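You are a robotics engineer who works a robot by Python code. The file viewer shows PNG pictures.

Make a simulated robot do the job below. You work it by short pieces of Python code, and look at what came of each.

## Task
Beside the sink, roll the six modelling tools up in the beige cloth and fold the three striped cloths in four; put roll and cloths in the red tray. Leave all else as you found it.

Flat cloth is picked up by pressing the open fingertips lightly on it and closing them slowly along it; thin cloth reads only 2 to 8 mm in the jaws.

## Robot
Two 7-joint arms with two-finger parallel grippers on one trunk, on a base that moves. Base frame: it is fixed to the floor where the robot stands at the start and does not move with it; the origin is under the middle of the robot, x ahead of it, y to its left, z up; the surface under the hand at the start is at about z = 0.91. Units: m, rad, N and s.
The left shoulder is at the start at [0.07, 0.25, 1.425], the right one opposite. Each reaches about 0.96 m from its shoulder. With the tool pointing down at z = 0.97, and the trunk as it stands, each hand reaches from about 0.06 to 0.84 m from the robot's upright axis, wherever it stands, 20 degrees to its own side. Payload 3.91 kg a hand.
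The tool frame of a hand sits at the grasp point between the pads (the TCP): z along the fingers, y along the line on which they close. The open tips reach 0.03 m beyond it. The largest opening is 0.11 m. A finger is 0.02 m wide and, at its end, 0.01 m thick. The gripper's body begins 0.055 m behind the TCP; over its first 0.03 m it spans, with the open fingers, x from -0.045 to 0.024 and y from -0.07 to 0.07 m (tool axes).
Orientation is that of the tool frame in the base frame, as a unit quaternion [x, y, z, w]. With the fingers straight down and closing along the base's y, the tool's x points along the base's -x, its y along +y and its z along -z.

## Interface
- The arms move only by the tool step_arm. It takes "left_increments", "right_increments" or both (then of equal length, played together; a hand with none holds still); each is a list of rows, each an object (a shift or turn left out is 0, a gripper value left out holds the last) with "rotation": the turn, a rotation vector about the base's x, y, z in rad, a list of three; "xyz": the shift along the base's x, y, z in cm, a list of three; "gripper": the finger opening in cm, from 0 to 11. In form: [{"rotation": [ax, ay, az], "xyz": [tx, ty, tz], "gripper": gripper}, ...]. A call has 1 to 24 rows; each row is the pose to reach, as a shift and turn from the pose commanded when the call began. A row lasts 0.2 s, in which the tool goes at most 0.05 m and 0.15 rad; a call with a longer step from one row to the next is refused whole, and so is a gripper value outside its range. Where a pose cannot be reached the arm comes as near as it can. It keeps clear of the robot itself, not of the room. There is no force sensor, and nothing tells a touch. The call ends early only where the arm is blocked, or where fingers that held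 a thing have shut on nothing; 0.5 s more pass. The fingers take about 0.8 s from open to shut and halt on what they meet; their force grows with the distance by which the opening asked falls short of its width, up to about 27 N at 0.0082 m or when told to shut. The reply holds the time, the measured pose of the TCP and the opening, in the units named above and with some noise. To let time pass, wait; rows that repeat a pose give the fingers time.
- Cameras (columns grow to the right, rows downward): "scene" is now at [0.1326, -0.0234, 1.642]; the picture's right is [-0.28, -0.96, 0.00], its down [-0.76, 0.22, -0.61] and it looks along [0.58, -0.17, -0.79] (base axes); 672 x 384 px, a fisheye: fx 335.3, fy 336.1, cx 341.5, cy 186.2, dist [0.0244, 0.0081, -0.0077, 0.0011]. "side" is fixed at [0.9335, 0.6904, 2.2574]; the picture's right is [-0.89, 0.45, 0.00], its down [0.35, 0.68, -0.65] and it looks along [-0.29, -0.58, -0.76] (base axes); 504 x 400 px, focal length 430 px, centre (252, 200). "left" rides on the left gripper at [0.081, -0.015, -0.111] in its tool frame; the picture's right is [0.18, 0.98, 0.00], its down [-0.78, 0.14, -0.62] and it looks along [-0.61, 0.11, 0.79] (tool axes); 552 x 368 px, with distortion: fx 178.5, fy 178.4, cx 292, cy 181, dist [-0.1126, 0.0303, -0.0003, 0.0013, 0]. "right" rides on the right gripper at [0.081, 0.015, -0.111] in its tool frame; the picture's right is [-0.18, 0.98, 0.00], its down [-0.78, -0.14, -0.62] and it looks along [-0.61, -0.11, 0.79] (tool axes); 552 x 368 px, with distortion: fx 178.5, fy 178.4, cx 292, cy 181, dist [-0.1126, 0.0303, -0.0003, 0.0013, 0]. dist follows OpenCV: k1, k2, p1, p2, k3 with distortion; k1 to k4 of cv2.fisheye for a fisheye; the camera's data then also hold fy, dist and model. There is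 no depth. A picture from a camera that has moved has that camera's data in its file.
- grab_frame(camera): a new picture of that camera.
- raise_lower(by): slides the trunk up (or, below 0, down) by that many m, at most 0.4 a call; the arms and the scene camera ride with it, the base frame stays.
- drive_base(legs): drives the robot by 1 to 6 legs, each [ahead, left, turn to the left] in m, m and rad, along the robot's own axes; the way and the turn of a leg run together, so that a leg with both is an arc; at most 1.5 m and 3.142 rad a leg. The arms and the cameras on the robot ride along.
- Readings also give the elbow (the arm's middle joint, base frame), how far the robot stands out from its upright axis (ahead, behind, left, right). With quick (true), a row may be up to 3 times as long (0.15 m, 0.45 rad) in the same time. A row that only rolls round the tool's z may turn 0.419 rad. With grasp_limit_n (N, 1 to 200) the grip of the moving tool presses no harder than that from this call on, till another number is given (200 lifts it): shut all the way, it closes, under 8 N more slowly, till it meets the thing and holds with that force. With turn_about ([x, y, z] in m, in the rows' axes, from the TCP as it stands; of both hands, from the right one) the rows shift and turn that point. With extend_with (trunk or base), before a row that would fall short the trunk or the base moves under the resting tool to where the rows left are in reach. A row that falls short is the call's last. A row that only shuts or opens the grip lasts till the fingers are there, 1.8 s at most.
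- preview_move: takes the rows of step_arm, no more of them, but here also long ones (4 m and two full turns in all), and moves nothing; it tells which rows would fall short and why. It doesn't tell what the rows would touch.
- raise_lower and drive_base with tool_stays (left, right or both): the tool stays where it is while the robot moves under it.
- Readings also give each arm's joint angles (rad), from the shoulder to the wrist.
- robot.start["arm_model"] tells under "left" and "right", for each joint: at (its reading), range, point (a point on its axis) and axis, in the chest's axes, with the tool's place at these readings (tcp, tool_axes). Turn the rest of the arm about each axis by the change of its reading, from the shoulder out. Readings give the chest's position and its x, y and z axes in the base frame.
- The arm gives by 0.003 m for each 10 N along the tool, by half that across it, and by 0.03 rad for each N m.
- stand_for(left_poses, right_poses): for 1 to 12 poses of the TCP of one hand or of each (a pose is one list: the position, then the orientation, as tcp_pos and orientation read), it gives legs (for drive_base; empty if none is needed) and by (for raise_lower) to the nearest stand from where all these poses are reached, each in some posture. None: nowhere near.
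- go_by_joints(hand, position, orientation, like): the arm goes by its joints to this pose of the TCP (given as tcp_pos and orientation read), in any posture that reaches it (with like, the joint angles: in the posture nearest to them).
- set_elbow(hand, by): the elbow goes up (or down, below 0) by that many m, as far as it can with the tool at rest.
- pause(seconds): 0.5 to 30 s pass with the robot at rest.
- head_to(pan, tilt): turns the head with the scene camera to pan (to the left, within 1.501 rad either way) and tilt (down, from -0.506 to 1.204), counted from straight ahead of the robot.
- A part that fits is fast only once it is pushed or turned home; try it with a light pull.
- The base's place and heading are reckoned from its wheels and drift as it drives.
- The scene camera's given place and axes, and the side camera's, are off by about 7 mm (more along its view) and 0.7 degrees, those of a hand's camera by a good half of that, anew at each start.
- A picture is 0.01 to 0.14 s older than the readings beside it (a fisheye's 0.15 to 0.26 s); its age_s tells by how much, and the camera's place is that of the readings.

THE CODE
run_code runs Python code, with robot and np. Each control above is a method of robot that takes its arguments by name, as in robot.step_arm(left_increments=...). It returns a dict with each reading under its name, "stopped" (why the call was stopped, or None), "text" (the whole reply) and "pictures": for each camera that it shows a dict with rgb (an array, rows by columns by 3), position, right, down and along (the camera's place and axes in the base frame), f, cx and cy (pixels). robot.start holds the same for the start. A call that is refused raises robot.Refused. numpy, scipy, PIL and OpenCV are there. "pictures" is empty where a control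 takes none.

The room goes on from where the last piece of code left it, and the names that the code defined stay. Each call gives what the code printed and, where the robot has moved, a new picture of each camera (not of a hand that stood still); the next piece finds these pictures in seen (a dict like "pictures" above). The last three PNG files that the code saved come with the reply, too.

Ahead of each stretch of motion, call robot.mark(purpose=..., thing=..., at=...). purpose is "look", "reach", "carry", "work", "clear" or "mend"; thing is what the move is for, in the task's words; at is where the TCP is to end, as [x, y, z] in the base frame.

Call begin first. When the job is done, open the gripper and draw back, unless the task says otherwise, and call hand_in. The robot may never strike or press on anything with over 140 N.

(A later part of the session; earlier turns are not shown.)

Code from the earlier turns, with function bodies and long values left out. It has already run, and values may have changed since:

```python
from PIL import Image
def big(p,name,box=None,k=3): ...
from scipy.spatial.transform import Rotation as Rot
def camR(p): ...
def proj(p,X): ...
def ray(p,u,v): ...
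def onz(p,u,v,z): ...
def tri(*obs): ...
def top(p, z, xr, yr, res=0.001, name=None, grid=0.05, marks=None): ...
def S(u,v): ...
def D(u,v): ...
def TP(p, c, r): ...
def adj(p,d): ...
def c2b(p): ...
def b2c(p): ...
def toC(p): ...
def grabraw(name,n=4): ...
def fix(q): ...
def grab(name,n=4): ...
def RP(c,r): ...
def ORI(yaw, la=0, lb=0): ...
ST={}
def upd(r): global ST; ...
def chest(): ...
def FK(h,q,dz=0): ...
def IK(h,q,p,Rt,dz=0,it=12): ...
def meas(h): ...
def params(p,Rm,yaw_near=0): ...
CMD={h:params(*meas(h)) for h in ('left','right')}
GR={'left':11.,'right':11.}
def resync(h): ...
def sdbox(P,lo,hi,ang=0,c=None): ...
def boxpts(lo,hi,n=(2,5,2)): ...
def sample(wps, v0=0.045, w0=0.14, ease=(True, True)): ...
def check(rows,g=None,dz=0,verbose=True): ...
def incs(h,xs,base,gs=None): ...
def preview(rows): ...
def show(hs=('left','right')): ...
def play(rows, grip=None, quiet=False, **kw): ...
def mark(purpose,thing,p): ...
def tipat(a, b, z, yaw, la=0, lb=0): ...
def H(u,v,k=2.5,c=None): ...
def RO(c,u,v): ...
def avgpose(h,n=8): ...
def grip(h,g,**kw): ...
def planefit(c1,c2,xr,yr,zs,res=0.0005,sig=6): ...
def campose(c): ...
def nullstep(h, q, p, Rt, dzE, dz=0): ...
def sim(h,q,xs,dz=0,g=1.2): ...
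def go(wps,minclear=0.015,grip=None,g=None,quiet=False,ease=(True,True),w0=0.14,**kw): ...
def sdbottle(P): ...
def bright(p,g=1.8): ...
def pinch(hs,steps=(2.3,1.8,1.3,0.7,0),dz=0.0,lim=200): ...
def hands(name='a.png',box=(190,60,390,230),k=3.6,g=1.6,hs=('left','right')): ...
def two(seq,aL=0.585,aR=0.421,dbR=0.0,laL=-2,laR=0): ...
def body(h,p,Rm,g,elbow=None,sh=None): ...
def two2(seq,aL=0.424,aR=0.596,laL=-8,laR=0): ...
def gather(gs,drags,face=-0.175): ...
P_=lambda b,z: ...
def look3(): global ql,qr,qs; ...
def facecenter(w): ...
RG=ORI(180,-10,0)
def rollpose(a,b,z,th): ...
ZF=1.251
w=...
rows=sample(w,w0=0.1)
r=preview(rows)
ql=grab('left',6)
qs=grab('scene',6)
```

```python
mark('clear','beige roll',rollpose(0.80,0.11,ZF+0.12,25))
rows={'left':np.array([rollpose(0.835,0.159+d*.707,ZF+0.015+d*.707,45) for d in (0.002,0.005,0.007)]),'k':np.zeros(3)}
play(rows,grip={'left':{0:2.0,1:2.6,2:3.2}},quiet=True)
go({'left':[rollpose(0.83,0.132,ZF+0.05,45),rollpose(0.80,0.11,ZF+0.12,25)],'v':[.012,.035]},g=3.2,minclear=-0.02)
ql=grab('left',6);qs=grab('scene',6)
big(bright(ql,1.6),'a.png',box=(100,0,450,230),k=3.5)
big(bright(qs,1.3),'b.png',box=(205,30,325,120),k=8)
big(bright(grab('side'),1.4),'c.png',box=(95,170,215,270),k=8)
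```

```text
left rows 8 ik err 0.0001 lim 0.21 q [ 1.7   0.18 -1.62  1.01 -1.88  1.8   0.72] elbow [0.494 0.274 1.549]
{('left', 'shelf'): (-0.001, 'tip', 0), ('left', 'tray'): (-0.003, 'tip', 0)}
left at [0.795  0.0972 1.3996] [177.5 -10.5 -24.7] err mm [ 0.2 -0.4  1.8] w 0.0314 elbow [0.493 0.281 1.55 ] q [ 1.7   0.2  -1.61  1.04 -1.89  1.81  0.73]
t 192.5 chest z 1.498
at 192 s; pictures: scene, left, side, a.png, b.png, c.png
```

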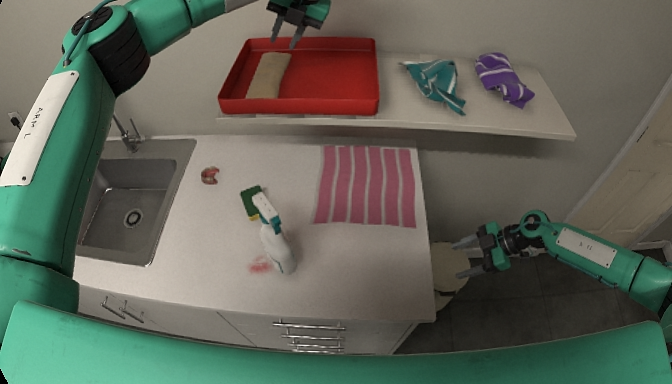

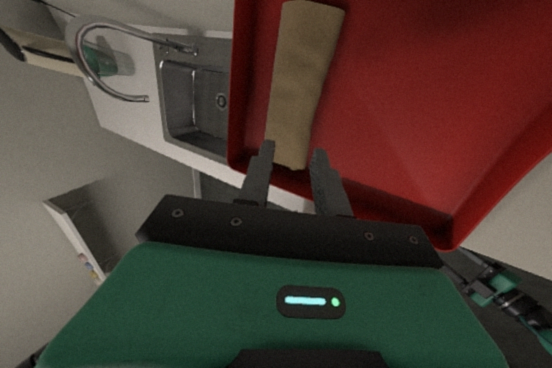

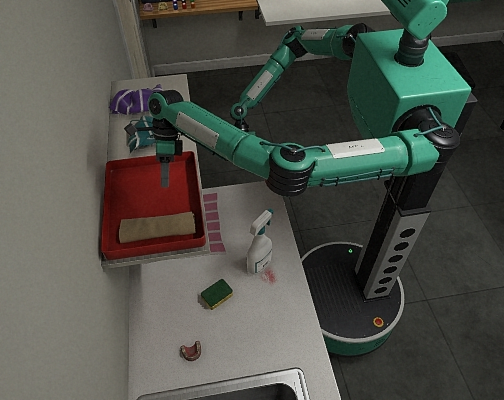

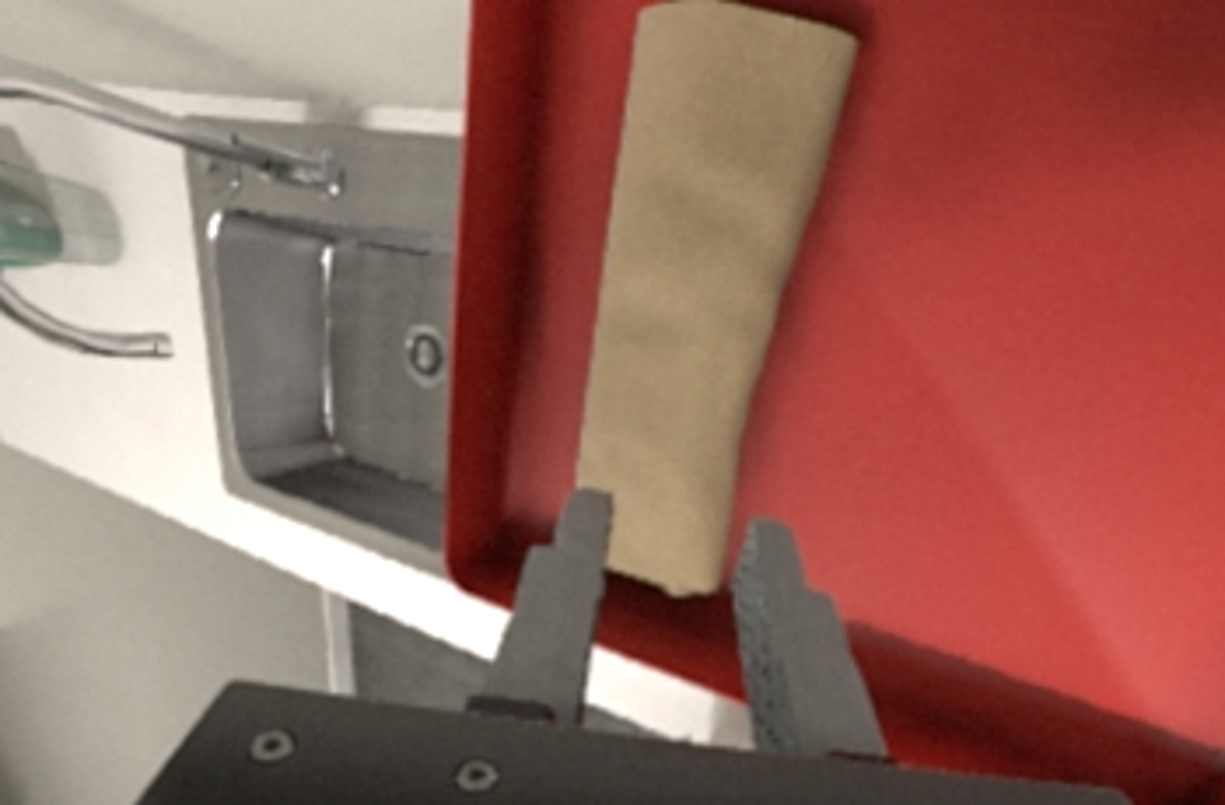

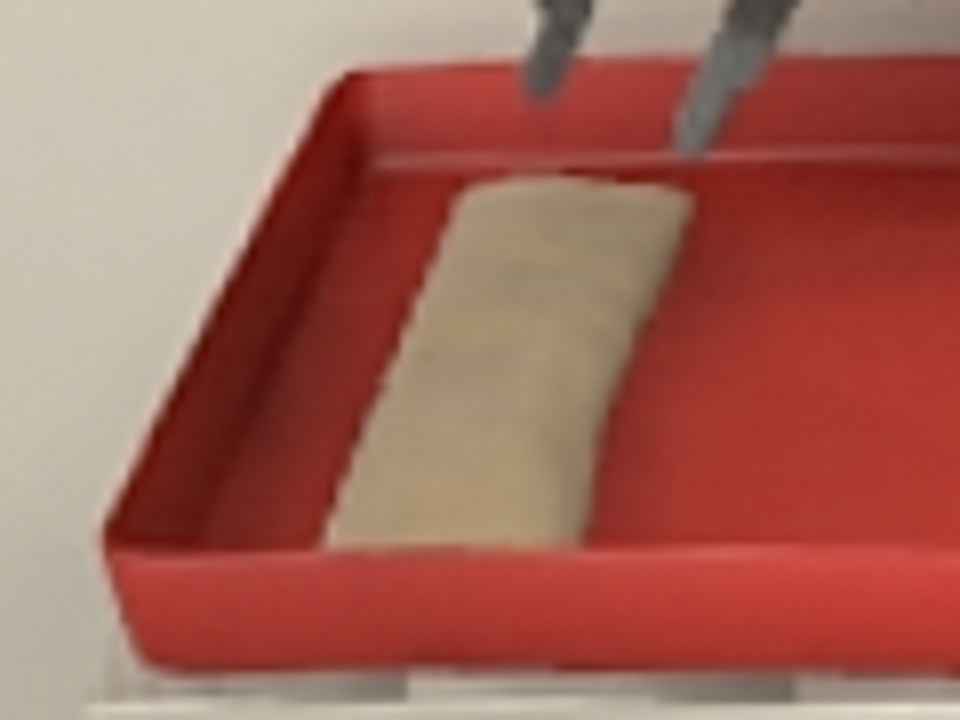

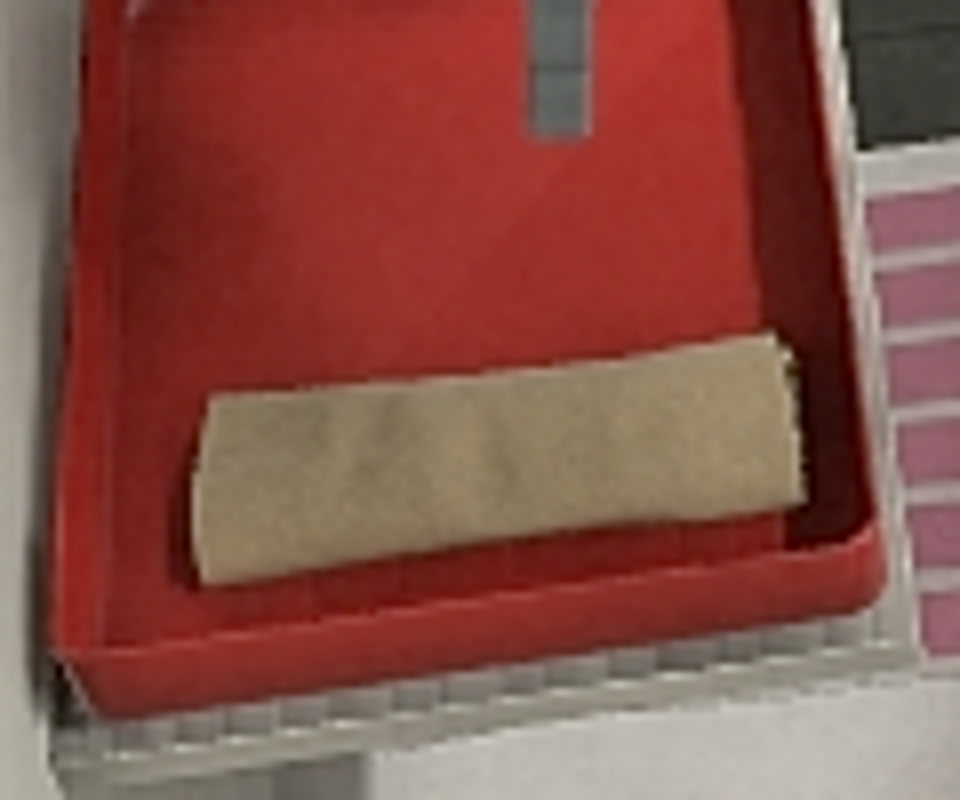

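```python
a_=top(bright(ql,1.5),1.268,(0.70,1.0),(0.05,0.27),res=0.0004,grid=0.02)
b_=top(bright(qs,1.3),0.918,(0.60,0.975),(-0.28,0.1),res=0.0005,grid=0.02)
Image.fromarray(np.hstack([a_[:750],b_[:750]])).save('a.png')
wR=[tipat(0.56,-0.24,0.985,-245,-8,-28),tipat(0.63,-0.13,0.97,-200,-22,-6),tipat(0.665,-0.087,0.94,-180,-28,0),tipat(0.667,-0.087,0.9135,-180,-28,0)]
wL=[[0.66,0.09,1.39,180,-12,-12],[0.50,0.13,1.35,180,-15,-3],[0.40,0.17,1.28,180,-18,0],[0.385,0.17,1.25,180,-18,0]]
rows=sample({'left':wL,'right':wR,'v':[.047,.047,.04,.015]}); res=check(rows,g=11); r=preview(rows)
```

```text
left rows 18 ik err 0.0433 lim 0.00 q [ 1.23  0.97 -1.52  2.51 -2.16  1.62  1.59] elbow [0.328 0.539 1.42 ]
right rows 18 ik err 0.0002 lim 0.26 q [ 1.01  0.31 -1.8   1.32 -2.6   0.97  1.49] elbow [ 0.429 -0.382  1.288]
{('left', 'tray'): (0.046, 'tip', 1)}
left hand would fall short: row 15, 16, 17, 18 (row 15: joint 4 at its end (1 is at the shoulder); short by 0.035 m and 0.017 rad; the last pose is in reach with the trunk moved by -0.25 m; with extend_with the robot looks for a place from which the rows are in reach)
at 192 s; pictures: scene, side, a.png
```

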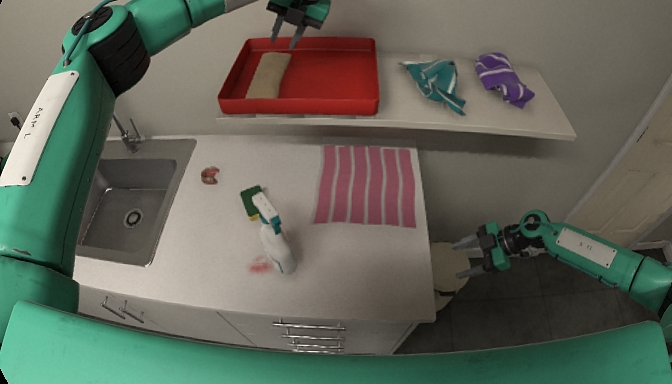

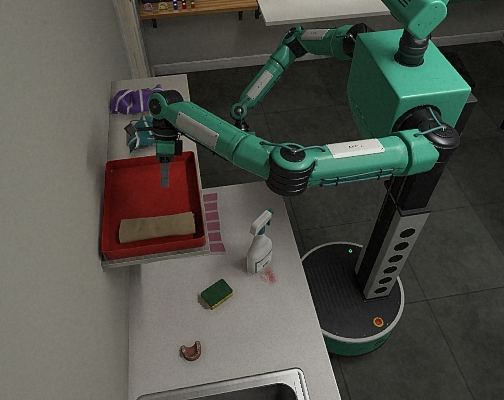

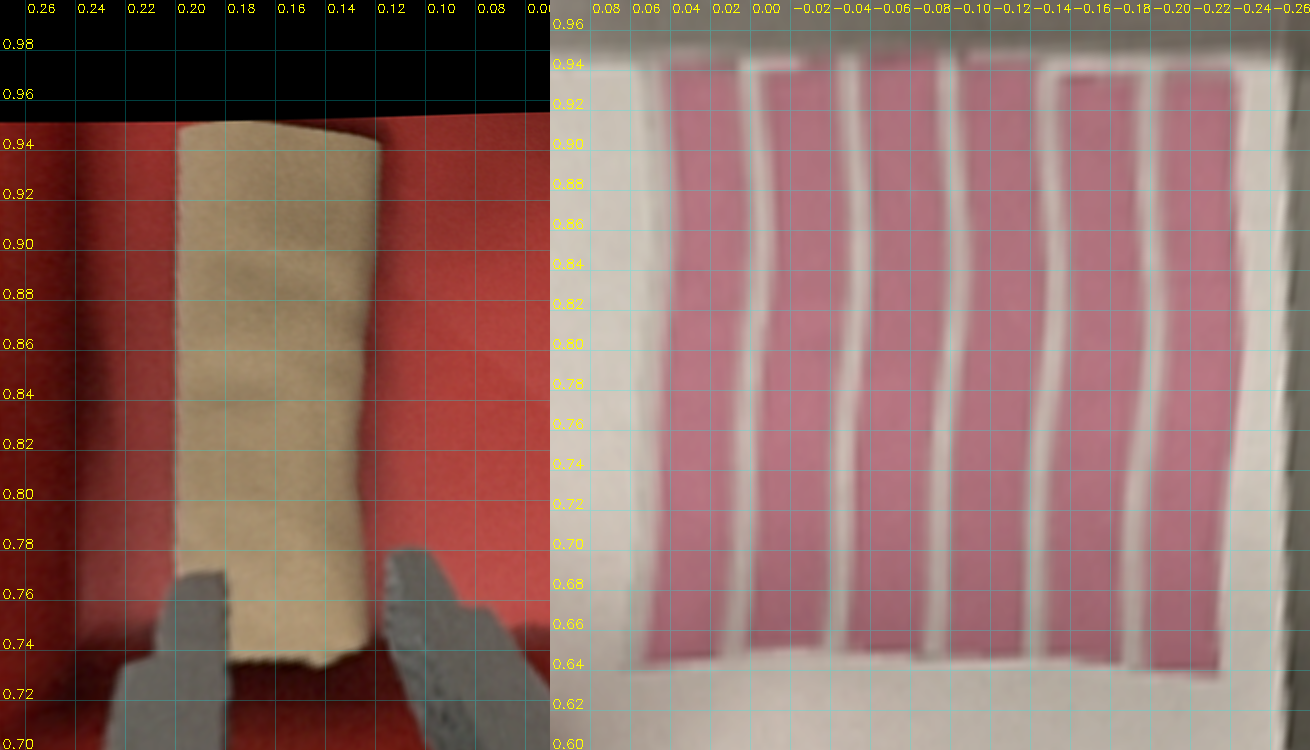

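```python
mark('reach','pink striped cloth',tipat(0.67,-0.087,0.9135,-180,-28,0))
wR=[tipat(0.56,-0.24,0.985,-245,-8,-28),tipat(0.63,-0.13,0.97,-200,-22,-6),tipat(0.668,-0.087,0.94,-180,-28,0),tipat(0.672,-0.087,0.9125,-180,-28,0)]
go({'right':wR,'v':[.047,.047,.04,.015]},g=11,grip={'right':{2:11}})
```

```text
right rows 17 ik err 0.0001 lim 0.27 q [ 1.01  0.3  -1.8   1.3  -2.59  0.96  1.48] elbow [ 0.43  -0.379  1.288]
{}
right at [ 0.6558 -0.0864  0.9449] [-180.4  -28.1    0.3] err mm [-2.1  0.6  5.9] w 0.1097 elbow [ 0.427 -0.383  1.289] q [ 1.    0.31 -1.78  1.33 -2.61  1.    1.49]
t 196.2 chest z 1.4999
at 196 s; pictures: scene, right, side
```

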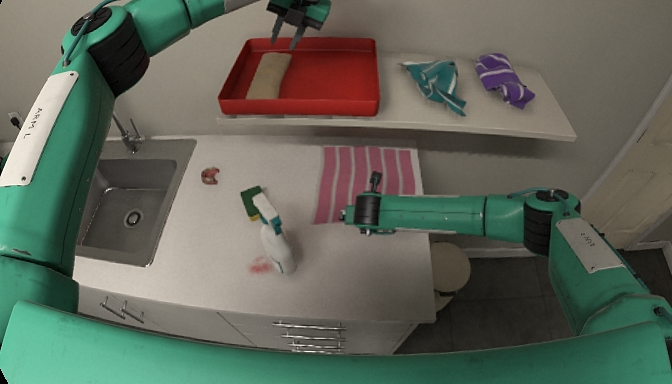

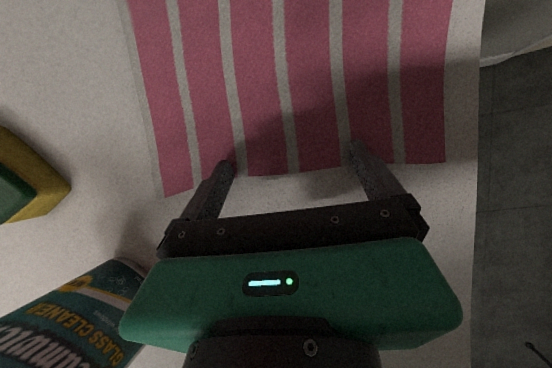

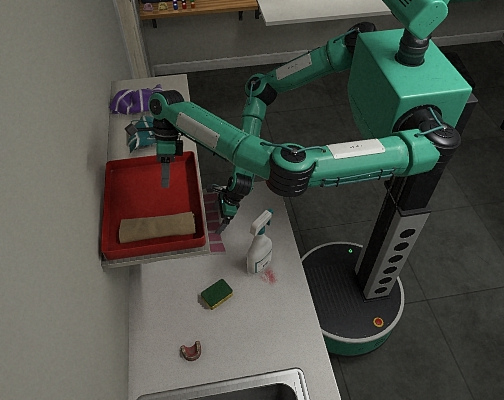

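```python
show()
```

```text
left at [0.793  0.0995 1.4   ] [177.6 -10.5 -24.9] err mm [-1.8  2.   2.2] w 0.0314 elbow [0.492 0.282 1.551] q [ 1.7   0.2  -1.61  1.04 -1.89  1.81  0.73]
right at [ 0.6558 -0.0864  0.9449] [-180.4  -28.1    0.3] err mm [-2.1  0.6  5.9] w 0.1097 elbow [ 0.427 -0.383  1.289] q [ 1.    0.31 -1.78  1.33 -2.61  1.    1.49]
t 196.2 chest z 1.4999
at 196 s; pictures: none, as the robot has not moved
```

```python
s=grab('scene'); sd=grab('side'); big(bright(s,1.3),'a.png',None,2); big(bright(sd,1.3),'b.png',None,2.5)
cr=grab('right'); big(bright(cr,1.6),'c.png',None,2)
print(CMD,GR)
```

```text
{'left': array([ 7.94790555e-01,  9.75140678e-02,  1.39777617e+00,  1.77777687e+02,
       -1.03217555e+01, -2.47390521e+01]), 'right': array([ 6.57915853e-01, -8.70000000e-02,  9.38988428e-01, -1.80000000e+02,
       -2.80000000e+01,  0.00000000e+00])} {'left': 3.2, 'right': 11}
at 196 s; pictures: a.png, b.png, c.png
```

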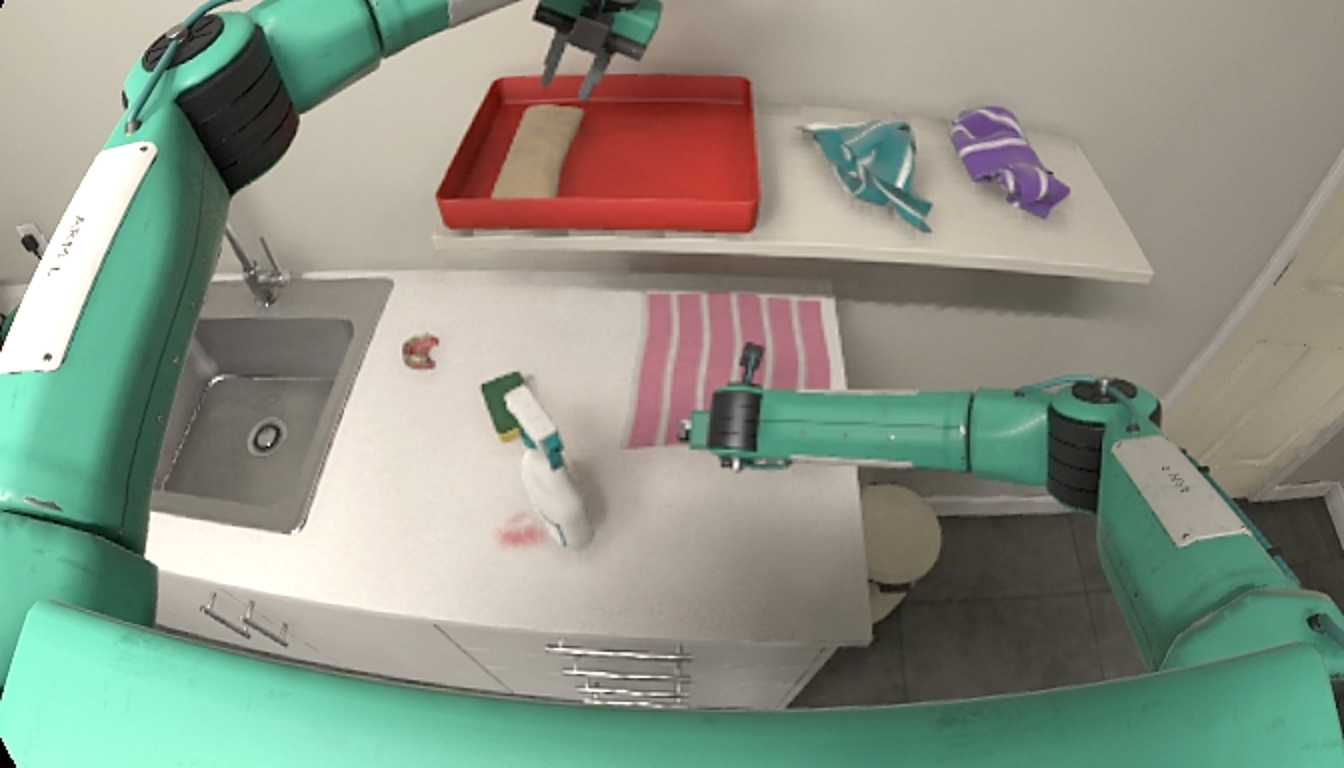

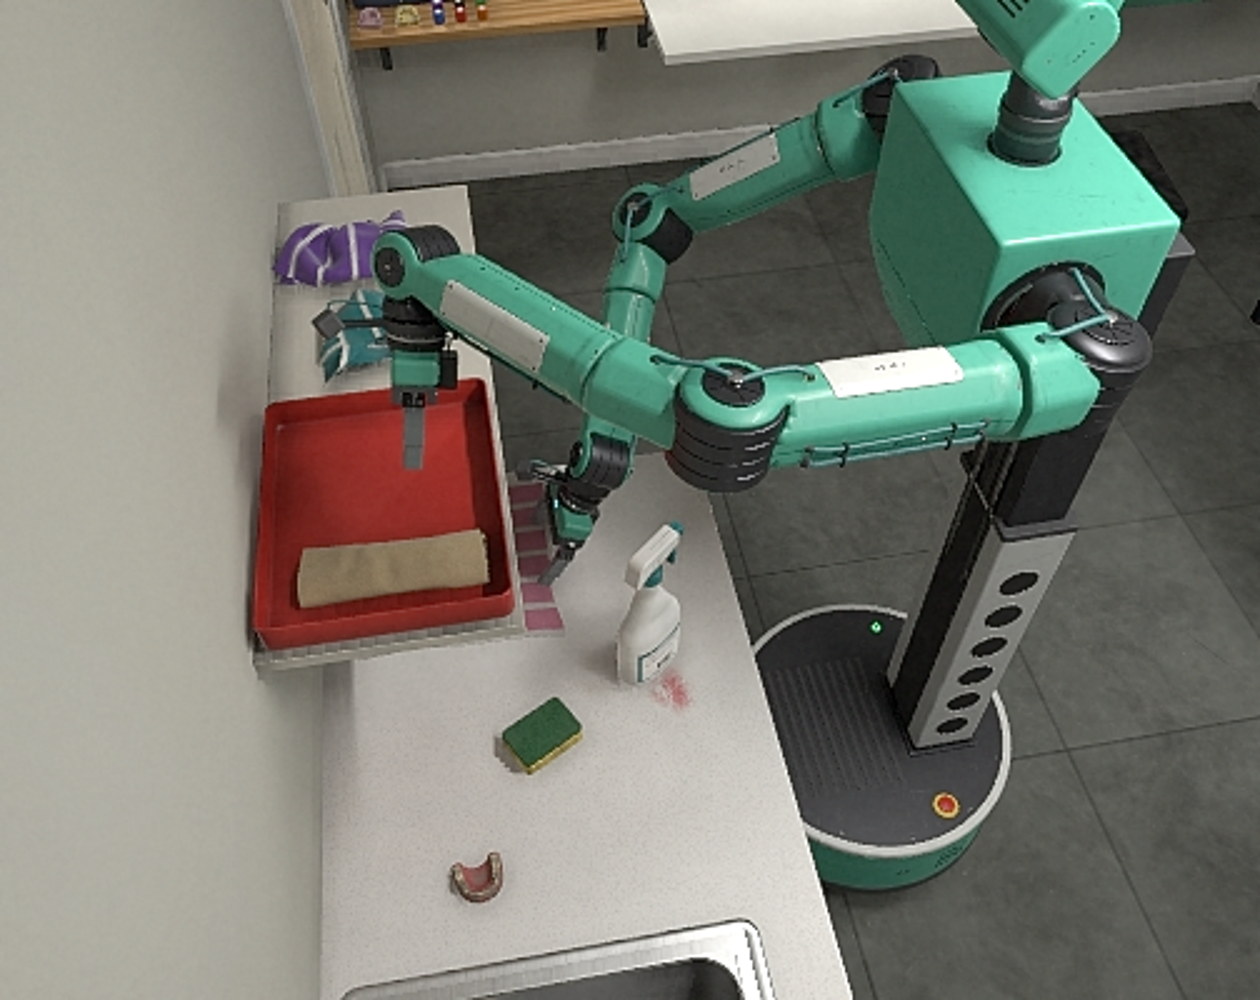

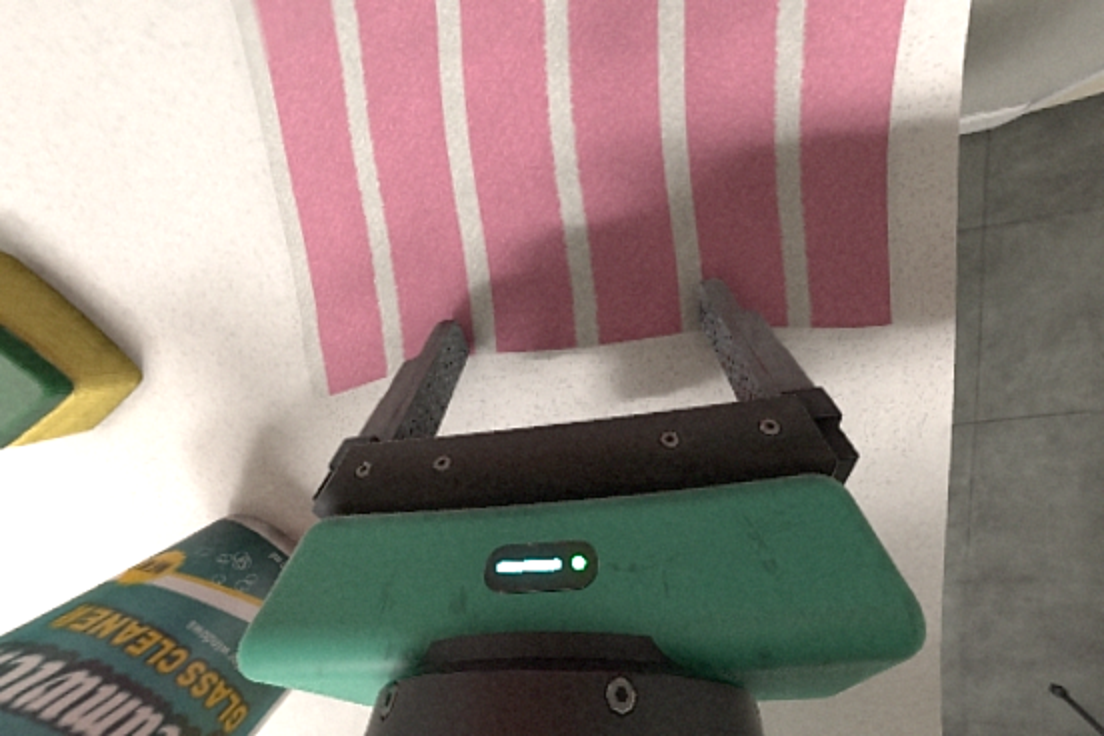

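```python
P=tipat(0.424,-0.095,0.914,-180,-28,0)
rows=sample({'right':[P],'v':[0.03]}); check(rows); print(preview(rows))
```

```text
right rows 10 ik err 0.0001 lim 0.03 q [ 1.13  0.26 -2.34  1.89 -2.83  1.27  2.26] elbow [ 0.45  -0.368  1.323]
{}
every row is in reach
{'stopped': None, 'text': 'every row is in reach', 'every row is in reach': '', 'pictures': {}}
at 196 s; pictures: scene, side
```

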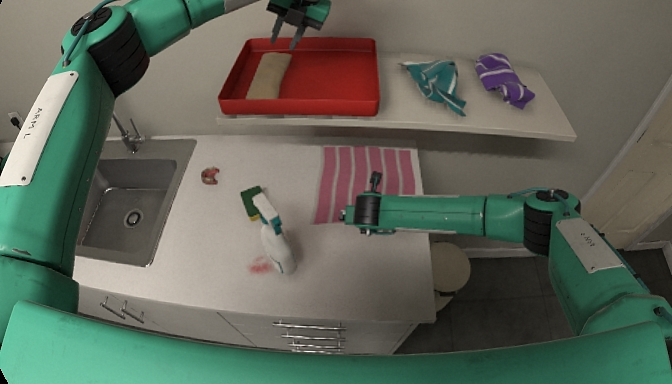

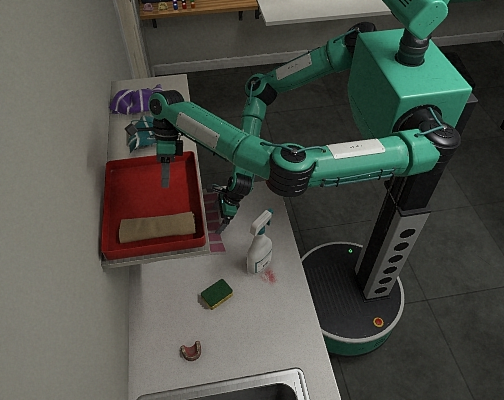

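```python
P=tipat(0.422,-0.095,0.911,-180,-14,0); print(P)
mark('work','pink striped cloth',P)
go({'right':[P],'v':[0.03]})
s=grab('scene'); top(bright(s,1.3),0.917,(0.33,0.98),(-0.33,0.25),0.0008,'a.png')
cr=grab('right'); top(bright(cr,1.6),0.917,(0.33,0.80),(-0.33,0.2),0.0008,'b.png')
```

```text
[ 4.14742343e-01 -9.50000000e-02  9.40108872e-01 -1.80000000e+02
 -1.40000000e+01  0.00000000e+00]
right rows 10 ik err 0.0002 lim 0.21 q [ 0.87  0.47 -1.87  1.85 -2.65  1.27  1.72] elbow [ 0.379 -0.44   1.259]
{}
right at [ 0.4131 -0.0947  0.9433] [-179.9  -14.1    0.2] err mm [-1.7  0.3  3.2] w 0.1097 elbow [ 0.377 -0.442  1.257] q [ 0.86  0.47 -1.87  1.87 -2.67  1.29  1.72]
t 198.6 chest z 1.4997
at 199 s; pictures: scene, right, side, a.png, b.png
```

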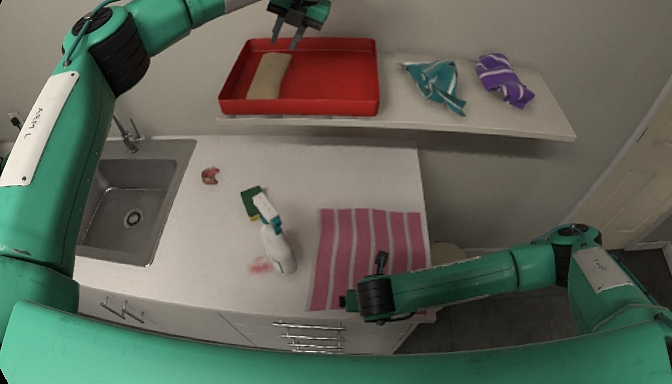

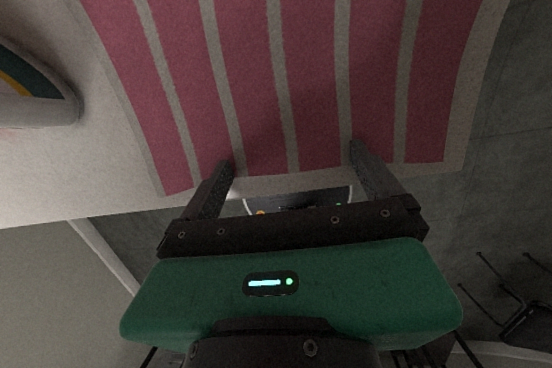

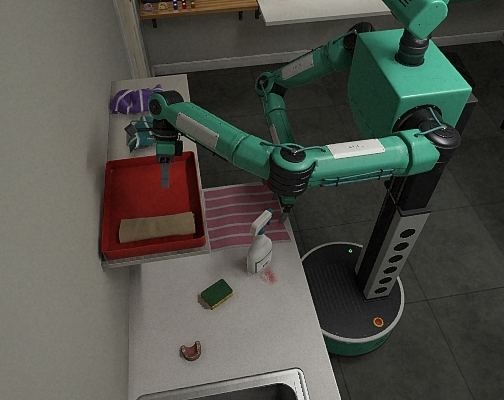

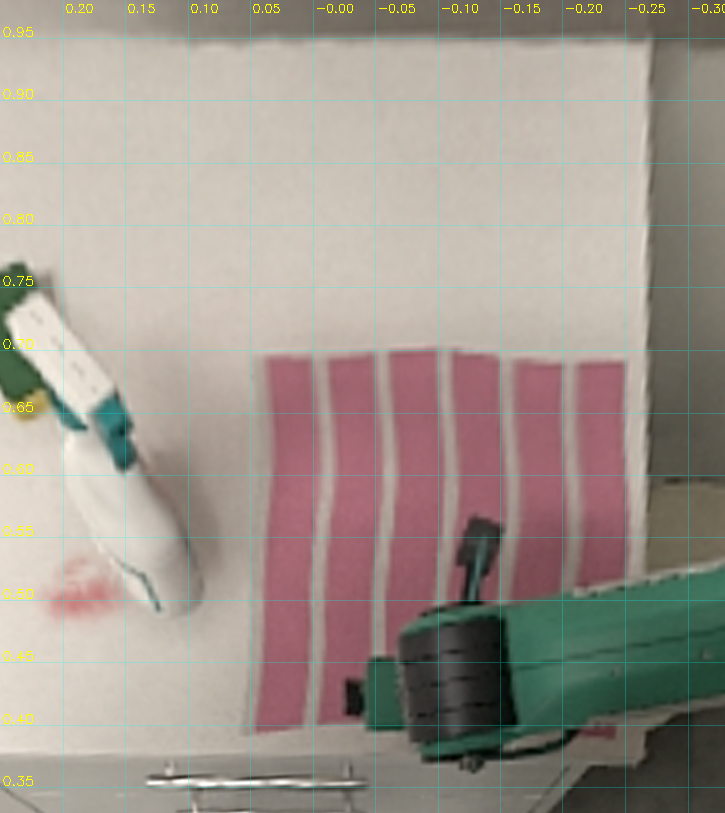

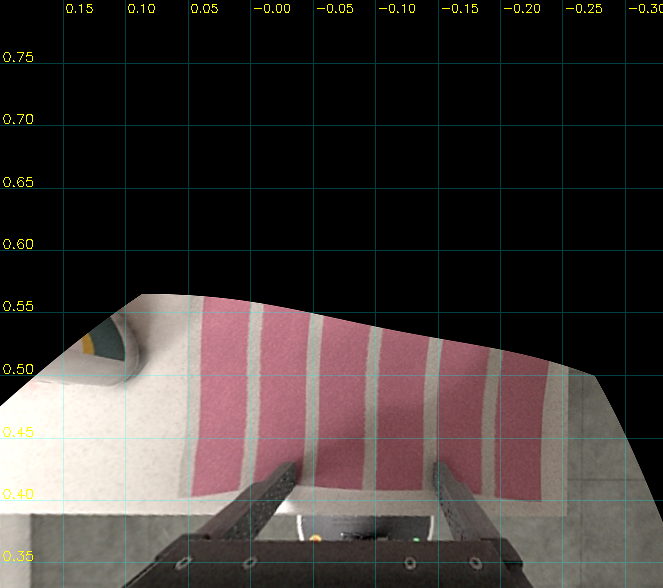

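```python
L0=tipat(0.425,0.036,0.935,180,-20,0); R0p=tipat(0.670,0.029,0.935,-180,-20,0)
wp={'left':[[0.62,0.17,1.40,180,-10,-15],[0.48,0.24,1.33,180,-10,-5],[0.41,0.25,1.18,180,-15,0],[0.395,0.12,1.03,180,-20,0],L0],
    'right':[CMD['right']+[0.01,0,0.03,0,0,0],[0.48,-0.08,1.0,-180,-16,0],[0.56,-0.04,1.0,-180,-18,0],[0.63,0.01,0.985,-180,-20,0],R0p]}
rows=sample(wp); check(rows,g=3);
```

```text
left rows 20 ik err 0.0002 lim 0.04 q [ 0.78  0.49 -1.78  1.92 -2.8   1.37  1.69] elbow [0.353 0.393 1.241]
right rows 20 ik err 0.0002 lim 0.21 q [ 1.    0.05 -1.68  1.08 -2.4   1.09  1.3 ] elbow [ 0.44  -0.277  1.282]
{('left', 'bottle'): (0.016, 'cam', 17), ('right', 'bottle'): (0.019, 'body', 16)}
at 199 s; pictures: none, as the robot has not moved
```

```python
L0=tipat(0.425,0.036,0.935,180,-20,0); R0p=tipat(0.670,0.029,0.935,-180,-20,0)
wp={'left':[[0.62,0.18,1.41,180,-10,-15],[0.47,0.25,1.33,180,-10,-5],[0.39,0.26,1.17,180,-17,0],[0.375,0.12,1.02,180,-22,0],L0],
    'right':[CMD['right']+[0.01,0,0.03,0,0,0],[0.49,-0.09,1.0,-180,-16,0],[0.58,-0.07,1.0,-180,-18,0],[0.65,-0.015,0.985,-180,-20,0],R0p]}
rows=sample(wp); check(rows,g=3); preview(rows)
arcb=[0.03,0.0,-0.05,-0.10,-0.15,-0.19,-0.212]; arcz=[0.912,0.96,0.995,1.0,0.985,0.95,0.925]
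qL=np.array(ST['left_joint angles']); qR=np.array(ST['right_joint angles'])
qL=sim('left',qL,rows['left'])[0]; qR=sim('right',qR,rows['right'])[0]
print(sim('left',qL,[tipat(0.425,b,z,180,-20,0) for b,z in zip(arcb,arcz)]))
print(sim('right',qR,[tipat(0.67,b,z,-180,-20,0) for b,z in zip(arcb,arcz)]))
```

```text
left rows 21 ik err 0.0022 lim 0.00 q [ 0.67  0.5  -1.64  1.92 -2.85  1.41  1.58] elbow [0.321 0.398 1.216]
right rows 21 ik err 0.0002 lim 0.21 q [ 1.01  0.05 -1.68  1.08 -2.39  1.08  1.31] elbow [ 0.44  -0.277  1.284]
{('left', 'bottle'): (0.026, 'cam', 19), ('right', 'bottle'): (0.021, 'body', 20)}
left hand would fall short: row 12, 13 (row 12: joint 4 at its end (1 is at the shoulder); short by 0.011 m and 0.017 rad; another posture of the arm reaches the last pose; with extend_with the robot looks for a place from which the rows are in reach)
(array([ 0.63087833, -0.11842186, -1.61825584,  1.37639818, -2.85372323,
        1.48323319,  1.58946126]), array([0.333, 0.155, 1.181]), {'bottle': (np.float64(0.032), 'cam', 0), 'shelf': (np.float64(0.218), 'cam', 3)}, np.float64(0.0))
(array([ 1.00603236,  0.55388537, -1.69696248,  1.38808918, -2.37481321,
        0.92316154,  1.17705055]), array([ 0.399, -0.471,  1.31 ]), {'bottle': (np.float64(0.021), 'body', 0), 'shelf': (np.float64(0.029), 'cam', 3)}, np.float64(0.0))
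at 199 s; pictures: scene, side
```

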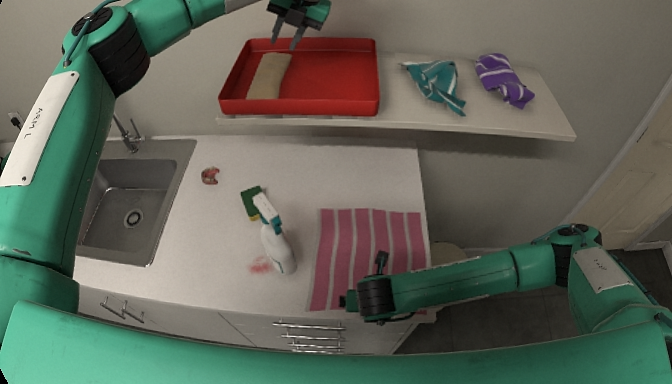

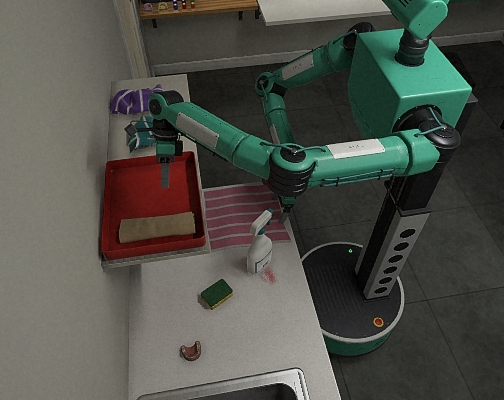

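```python
L0=tipat(0.425,0.036,0.935,180,-20,0); R0p=tipat(0.670,0.029,0.935,-180,-17,0)
wp={'left':[[0.64,0.06,1.39,180,-10,-17],[0.50,0.02,1.30,180,-10,-7],[0.42,0.015,1.17,180,-15,0],[0.405,0.025,1.04,180,-20,0],L0],
    'right':[CMD['right']+[0.02,-0.005,0.03,0,0,0],[0.52,-0.11,0.995,-180,-16,0],[0.61,-0.085,0.995,-180,-17,0],[0.66,-0.025,0.985,-180,-17,0],R0p]}
rows=sample(wp); print(check(rows,g=3)); preview(rows)
```

```text
left rows 17 ik err 0.0000 lim 0.12 q [ 0.93  0.45 -1.96  1.92 -2.74  1.32  1.83] elbow [0.391 0.379 1.275]
right rows 17 ik err 0.0002 lim 0.21 q [ 1.02  0.04 -1.68  1.04 -2.31  1.09  1.25] elbow [ 0.443 -0.272  1.288]
{('left', 'bottle'): (0.027, 'cam', 16), ('right', 'bottle'): (0.026, 'body', 16)}
{('left', 'shelf'): (0.104, 'tip', 2), ('left', 'tray'): (0.059, 'tip', 1), ('left', 'bottle'): (0.027, 'cam', 16), ('left', 'wall'): (0.116, 'cam', 0), ('left', 'sponge'): (0.264, 'tip', 16), ('left', 'denture'): (0.432, 'elb', 16), ('left', 'counter'): (0.091, 'body', 16), ('right', 'shelf'): (0.052, 'wrist', 14), ('right', 'tray'): (0.077, 'wrist', 14), ('right', 'bottle'): (0.026, 'body', 16), ('right', 'wall'): (0.243, 'cam', 15), ('right', 'sponge'): (0.109, 'body', 16), ('right', 'denture'): (0.304, 'body', 16), ('right', 'counter'): (0.078, 'body', 0), 'arms': (0.055, 'tip', 'wrist', 9)}
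every row is in reach
at 199 s; pictures: scene, side
```

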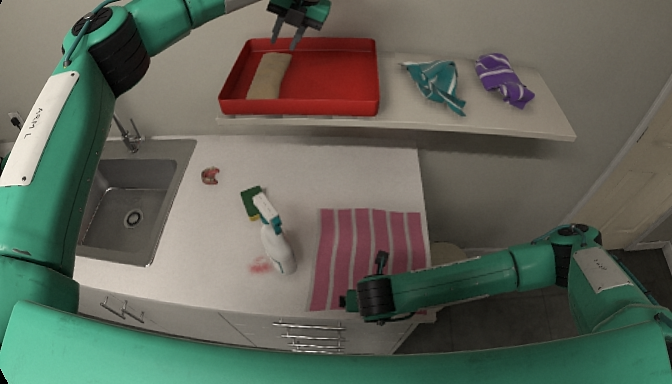

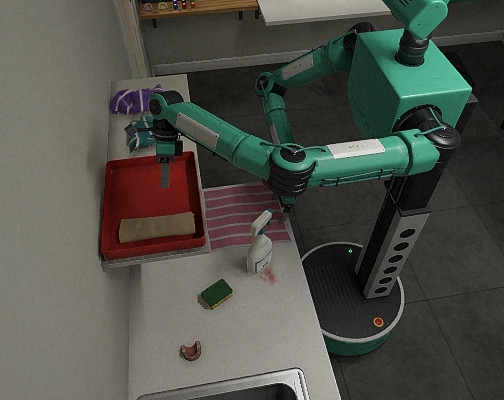

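```python
mark('reach','pink striped cloth',L0)
play(rows,grip={'right':{4:2.8},'left':{4:2.8}})
cl=grab('left'); cr=grab('right')
a=top(bright(cl,1.6),0.915,(0.36,0.50),(-0.04,0.11),0.0003,None,0.01); b=top(bright(cr,1.6),0.915,(0.61,0.75),(-0.04,0.11),0.0003,None,0.01)
Image.fromarray(np.hstack([a,b])).save('a.png')
```

```text
left at [0.4148 0.0365 0.964 ] [180.1 -19.9  -0.2] err mm [0.1 0.5 0.8] w 0.0286 elbow [0.437 0.346 1.324] q [ 1.12  0.36 -2.18  1.94 -2.67  1.24  2.04]
right at [0.6597 0.0275 0.9654] [-1.802e+02 -1.680e+01  1.000e-01] err mm [-1.6 -1.5  1.7] w 0.0286 elbow [ 0.445 -0.277  1.293] q [ 1.03  0.05 -1.71  1.08 -2.3   1.09  1.28]
t 203.1 chest z 1.5002
at 203 s; pictures: scene, right, left, side, a.png
```

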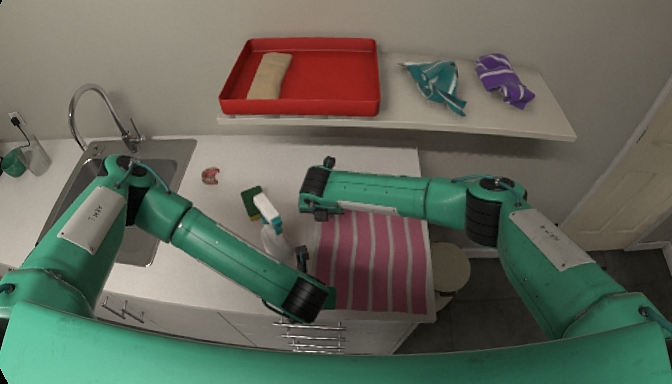

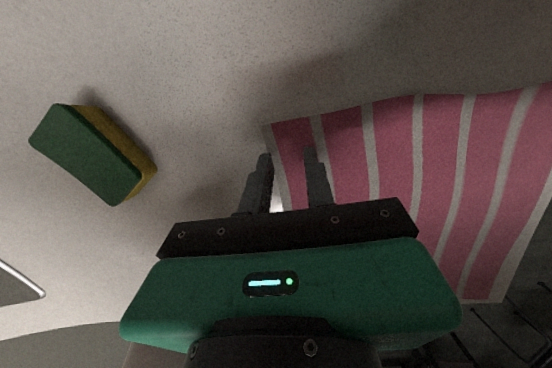

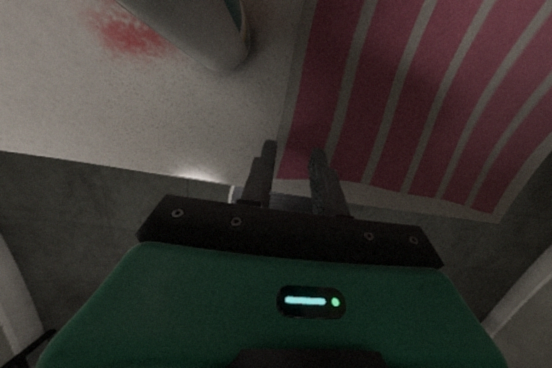

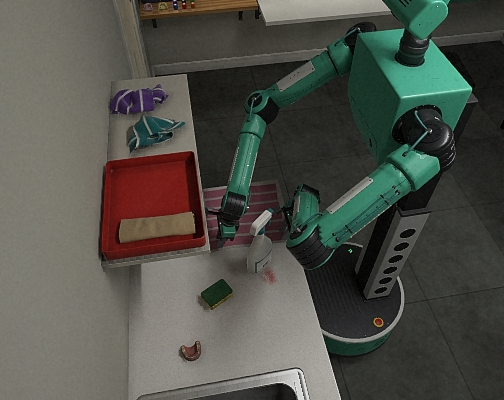

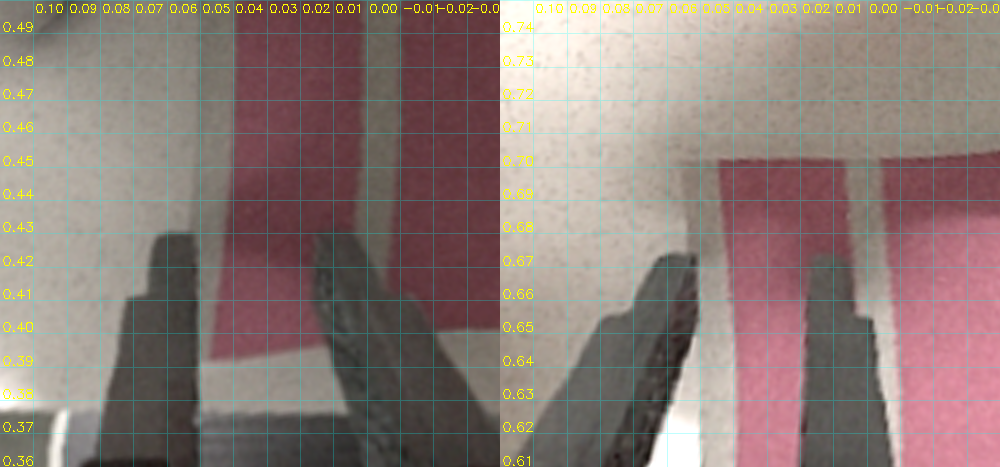

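```python
L1=tipat(0.422,0.0325,0.9085,180,-20,0); R1=tipat(0.676,0.0285,0.910,-180,-17,0); print(L1,R1)
mark('reach','pink striped cloth',L1)
go({'left':[L1],'right':[R1],'v':[0.015]})
hands('a.png');
```

```text
[ 4.11739396e-01  3.25000000e-02  9.36690779e-01  1.80000000e+02
 -2.00000000e+01  0.00000000e+00] [ 6.67228849e-01  2.85000000e-02  9.38689143e-01 -1.80000000e+02
 -1.70000000e+01  0.00000000e+00]
left rows 3 ik err 0.0002 lim 0.16 q [ 1.08  0.33 -2.2   1.86 -2.7   1.19  2.05] elbow [0.434 0.336 1.31 ]
right rows 3 ik err 0.0001 lim 0.40 q [ 1.   -0.   -1.71  0.94 -2.29  1.02  1.22] elbow [ 0.438 -0.256  1.282]
{('left', 'bottle'): (0.029, 'cam', 0), ('right', 'bottle'): (0.027, 'body', 0)}
left at [0.4119 0.032  0.9422] [180.1 -20.3   0. ] err mm [ 0.2 -0.5  5.5] w 0.0283 elbow [0.43  0.34  1.308] q [ 1.07  0.34 -2.18  1.87 -2.71  1.22  2.04]
right at [0.665  0.0278 0.9457] [-1.802e+02 -1.700e+01 -1.000e-01] err mm [-2.2 -0.7  7. ] w 0.0283 elbow [ 0.439 -0.264  1.284] q [ 1.    0.02 -1.71  0.98 -2.3   1.04  1.25]
t 204.2 chest z 1.5005
at 204 s; pictures: scene, right, left, side, a.png
```

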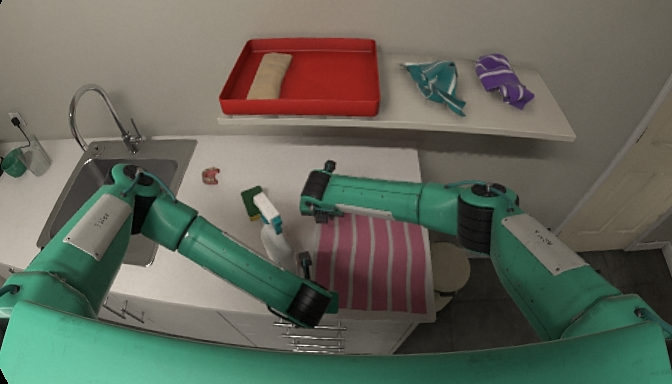

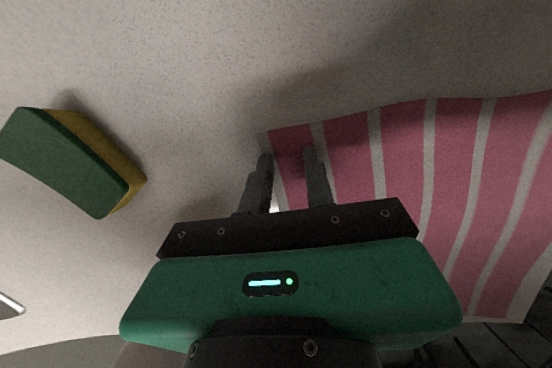

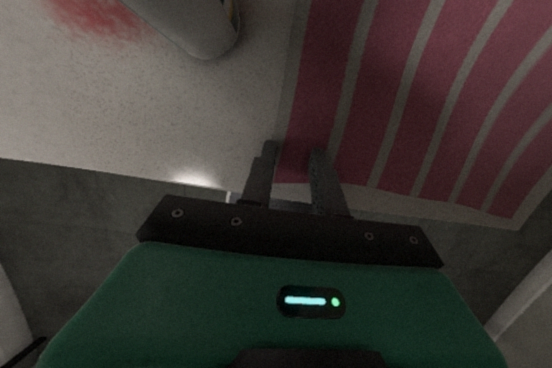

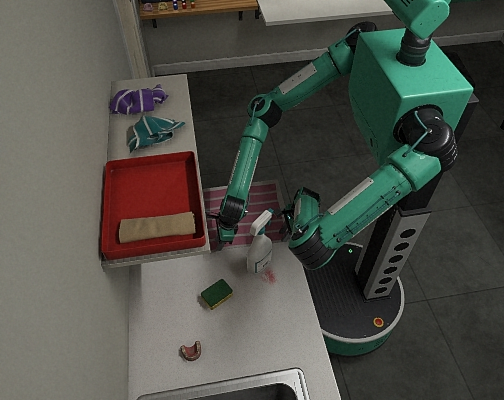

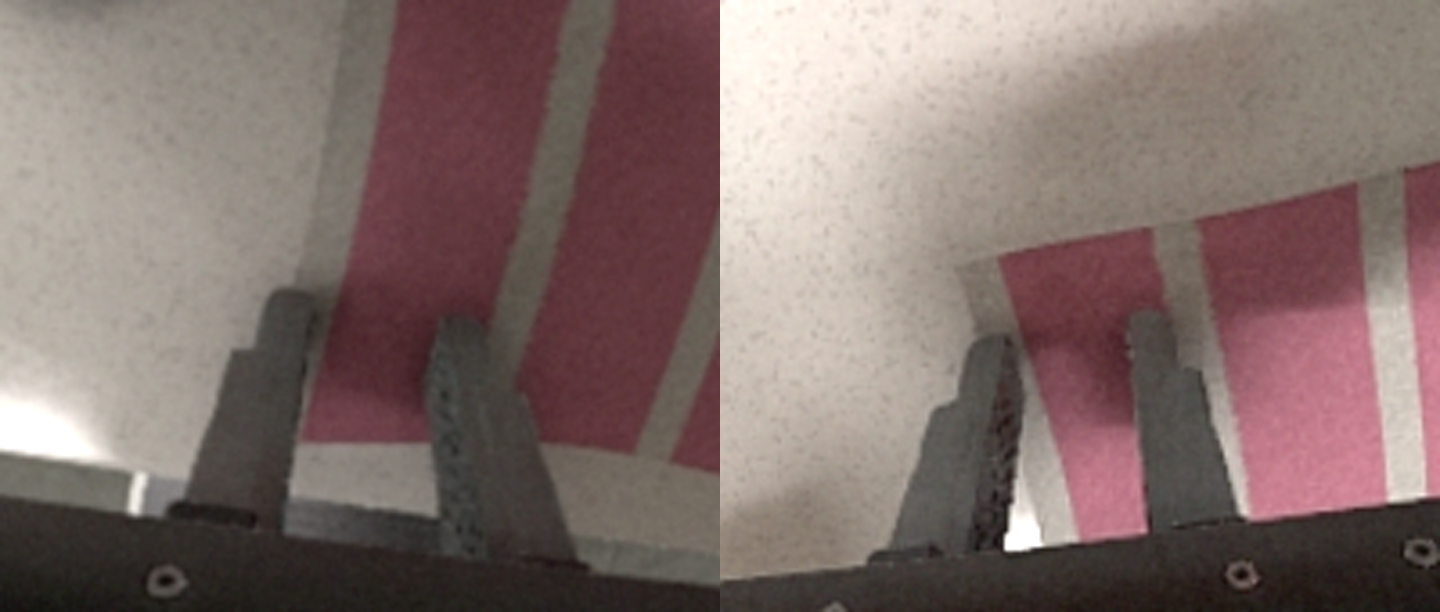

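```python
mark('work','pink striped cloth',CMD['left'])
pinch(('left','right'),steps=(2.1,1.4,0),dz=0.002)
hands('a.png');
```

```text
left at [0.4116 0.0331 0.9421] [180.  -20.4   0.4] err mm [-0.2  0.6  3.4] w 0.0022 elbow [0.432 0.339 1.311] q [ 1.08  0.34 -2.2   1.88 -2.71  1.21  2.06]
right at [0.6651 0.029  0.9459] [-180.   -17.1   -0.3] err mm [-2.2  0.5  5.2] w 0.0019 elbow [ 0.439 -0.265  1.284] q [ 1.01  0.02 -1.71  0.99 -2.3   1.04  1.25]
t 205.3 chest z 1.4999
at 205 s; pictures: scene, right, left, side, a.png
```

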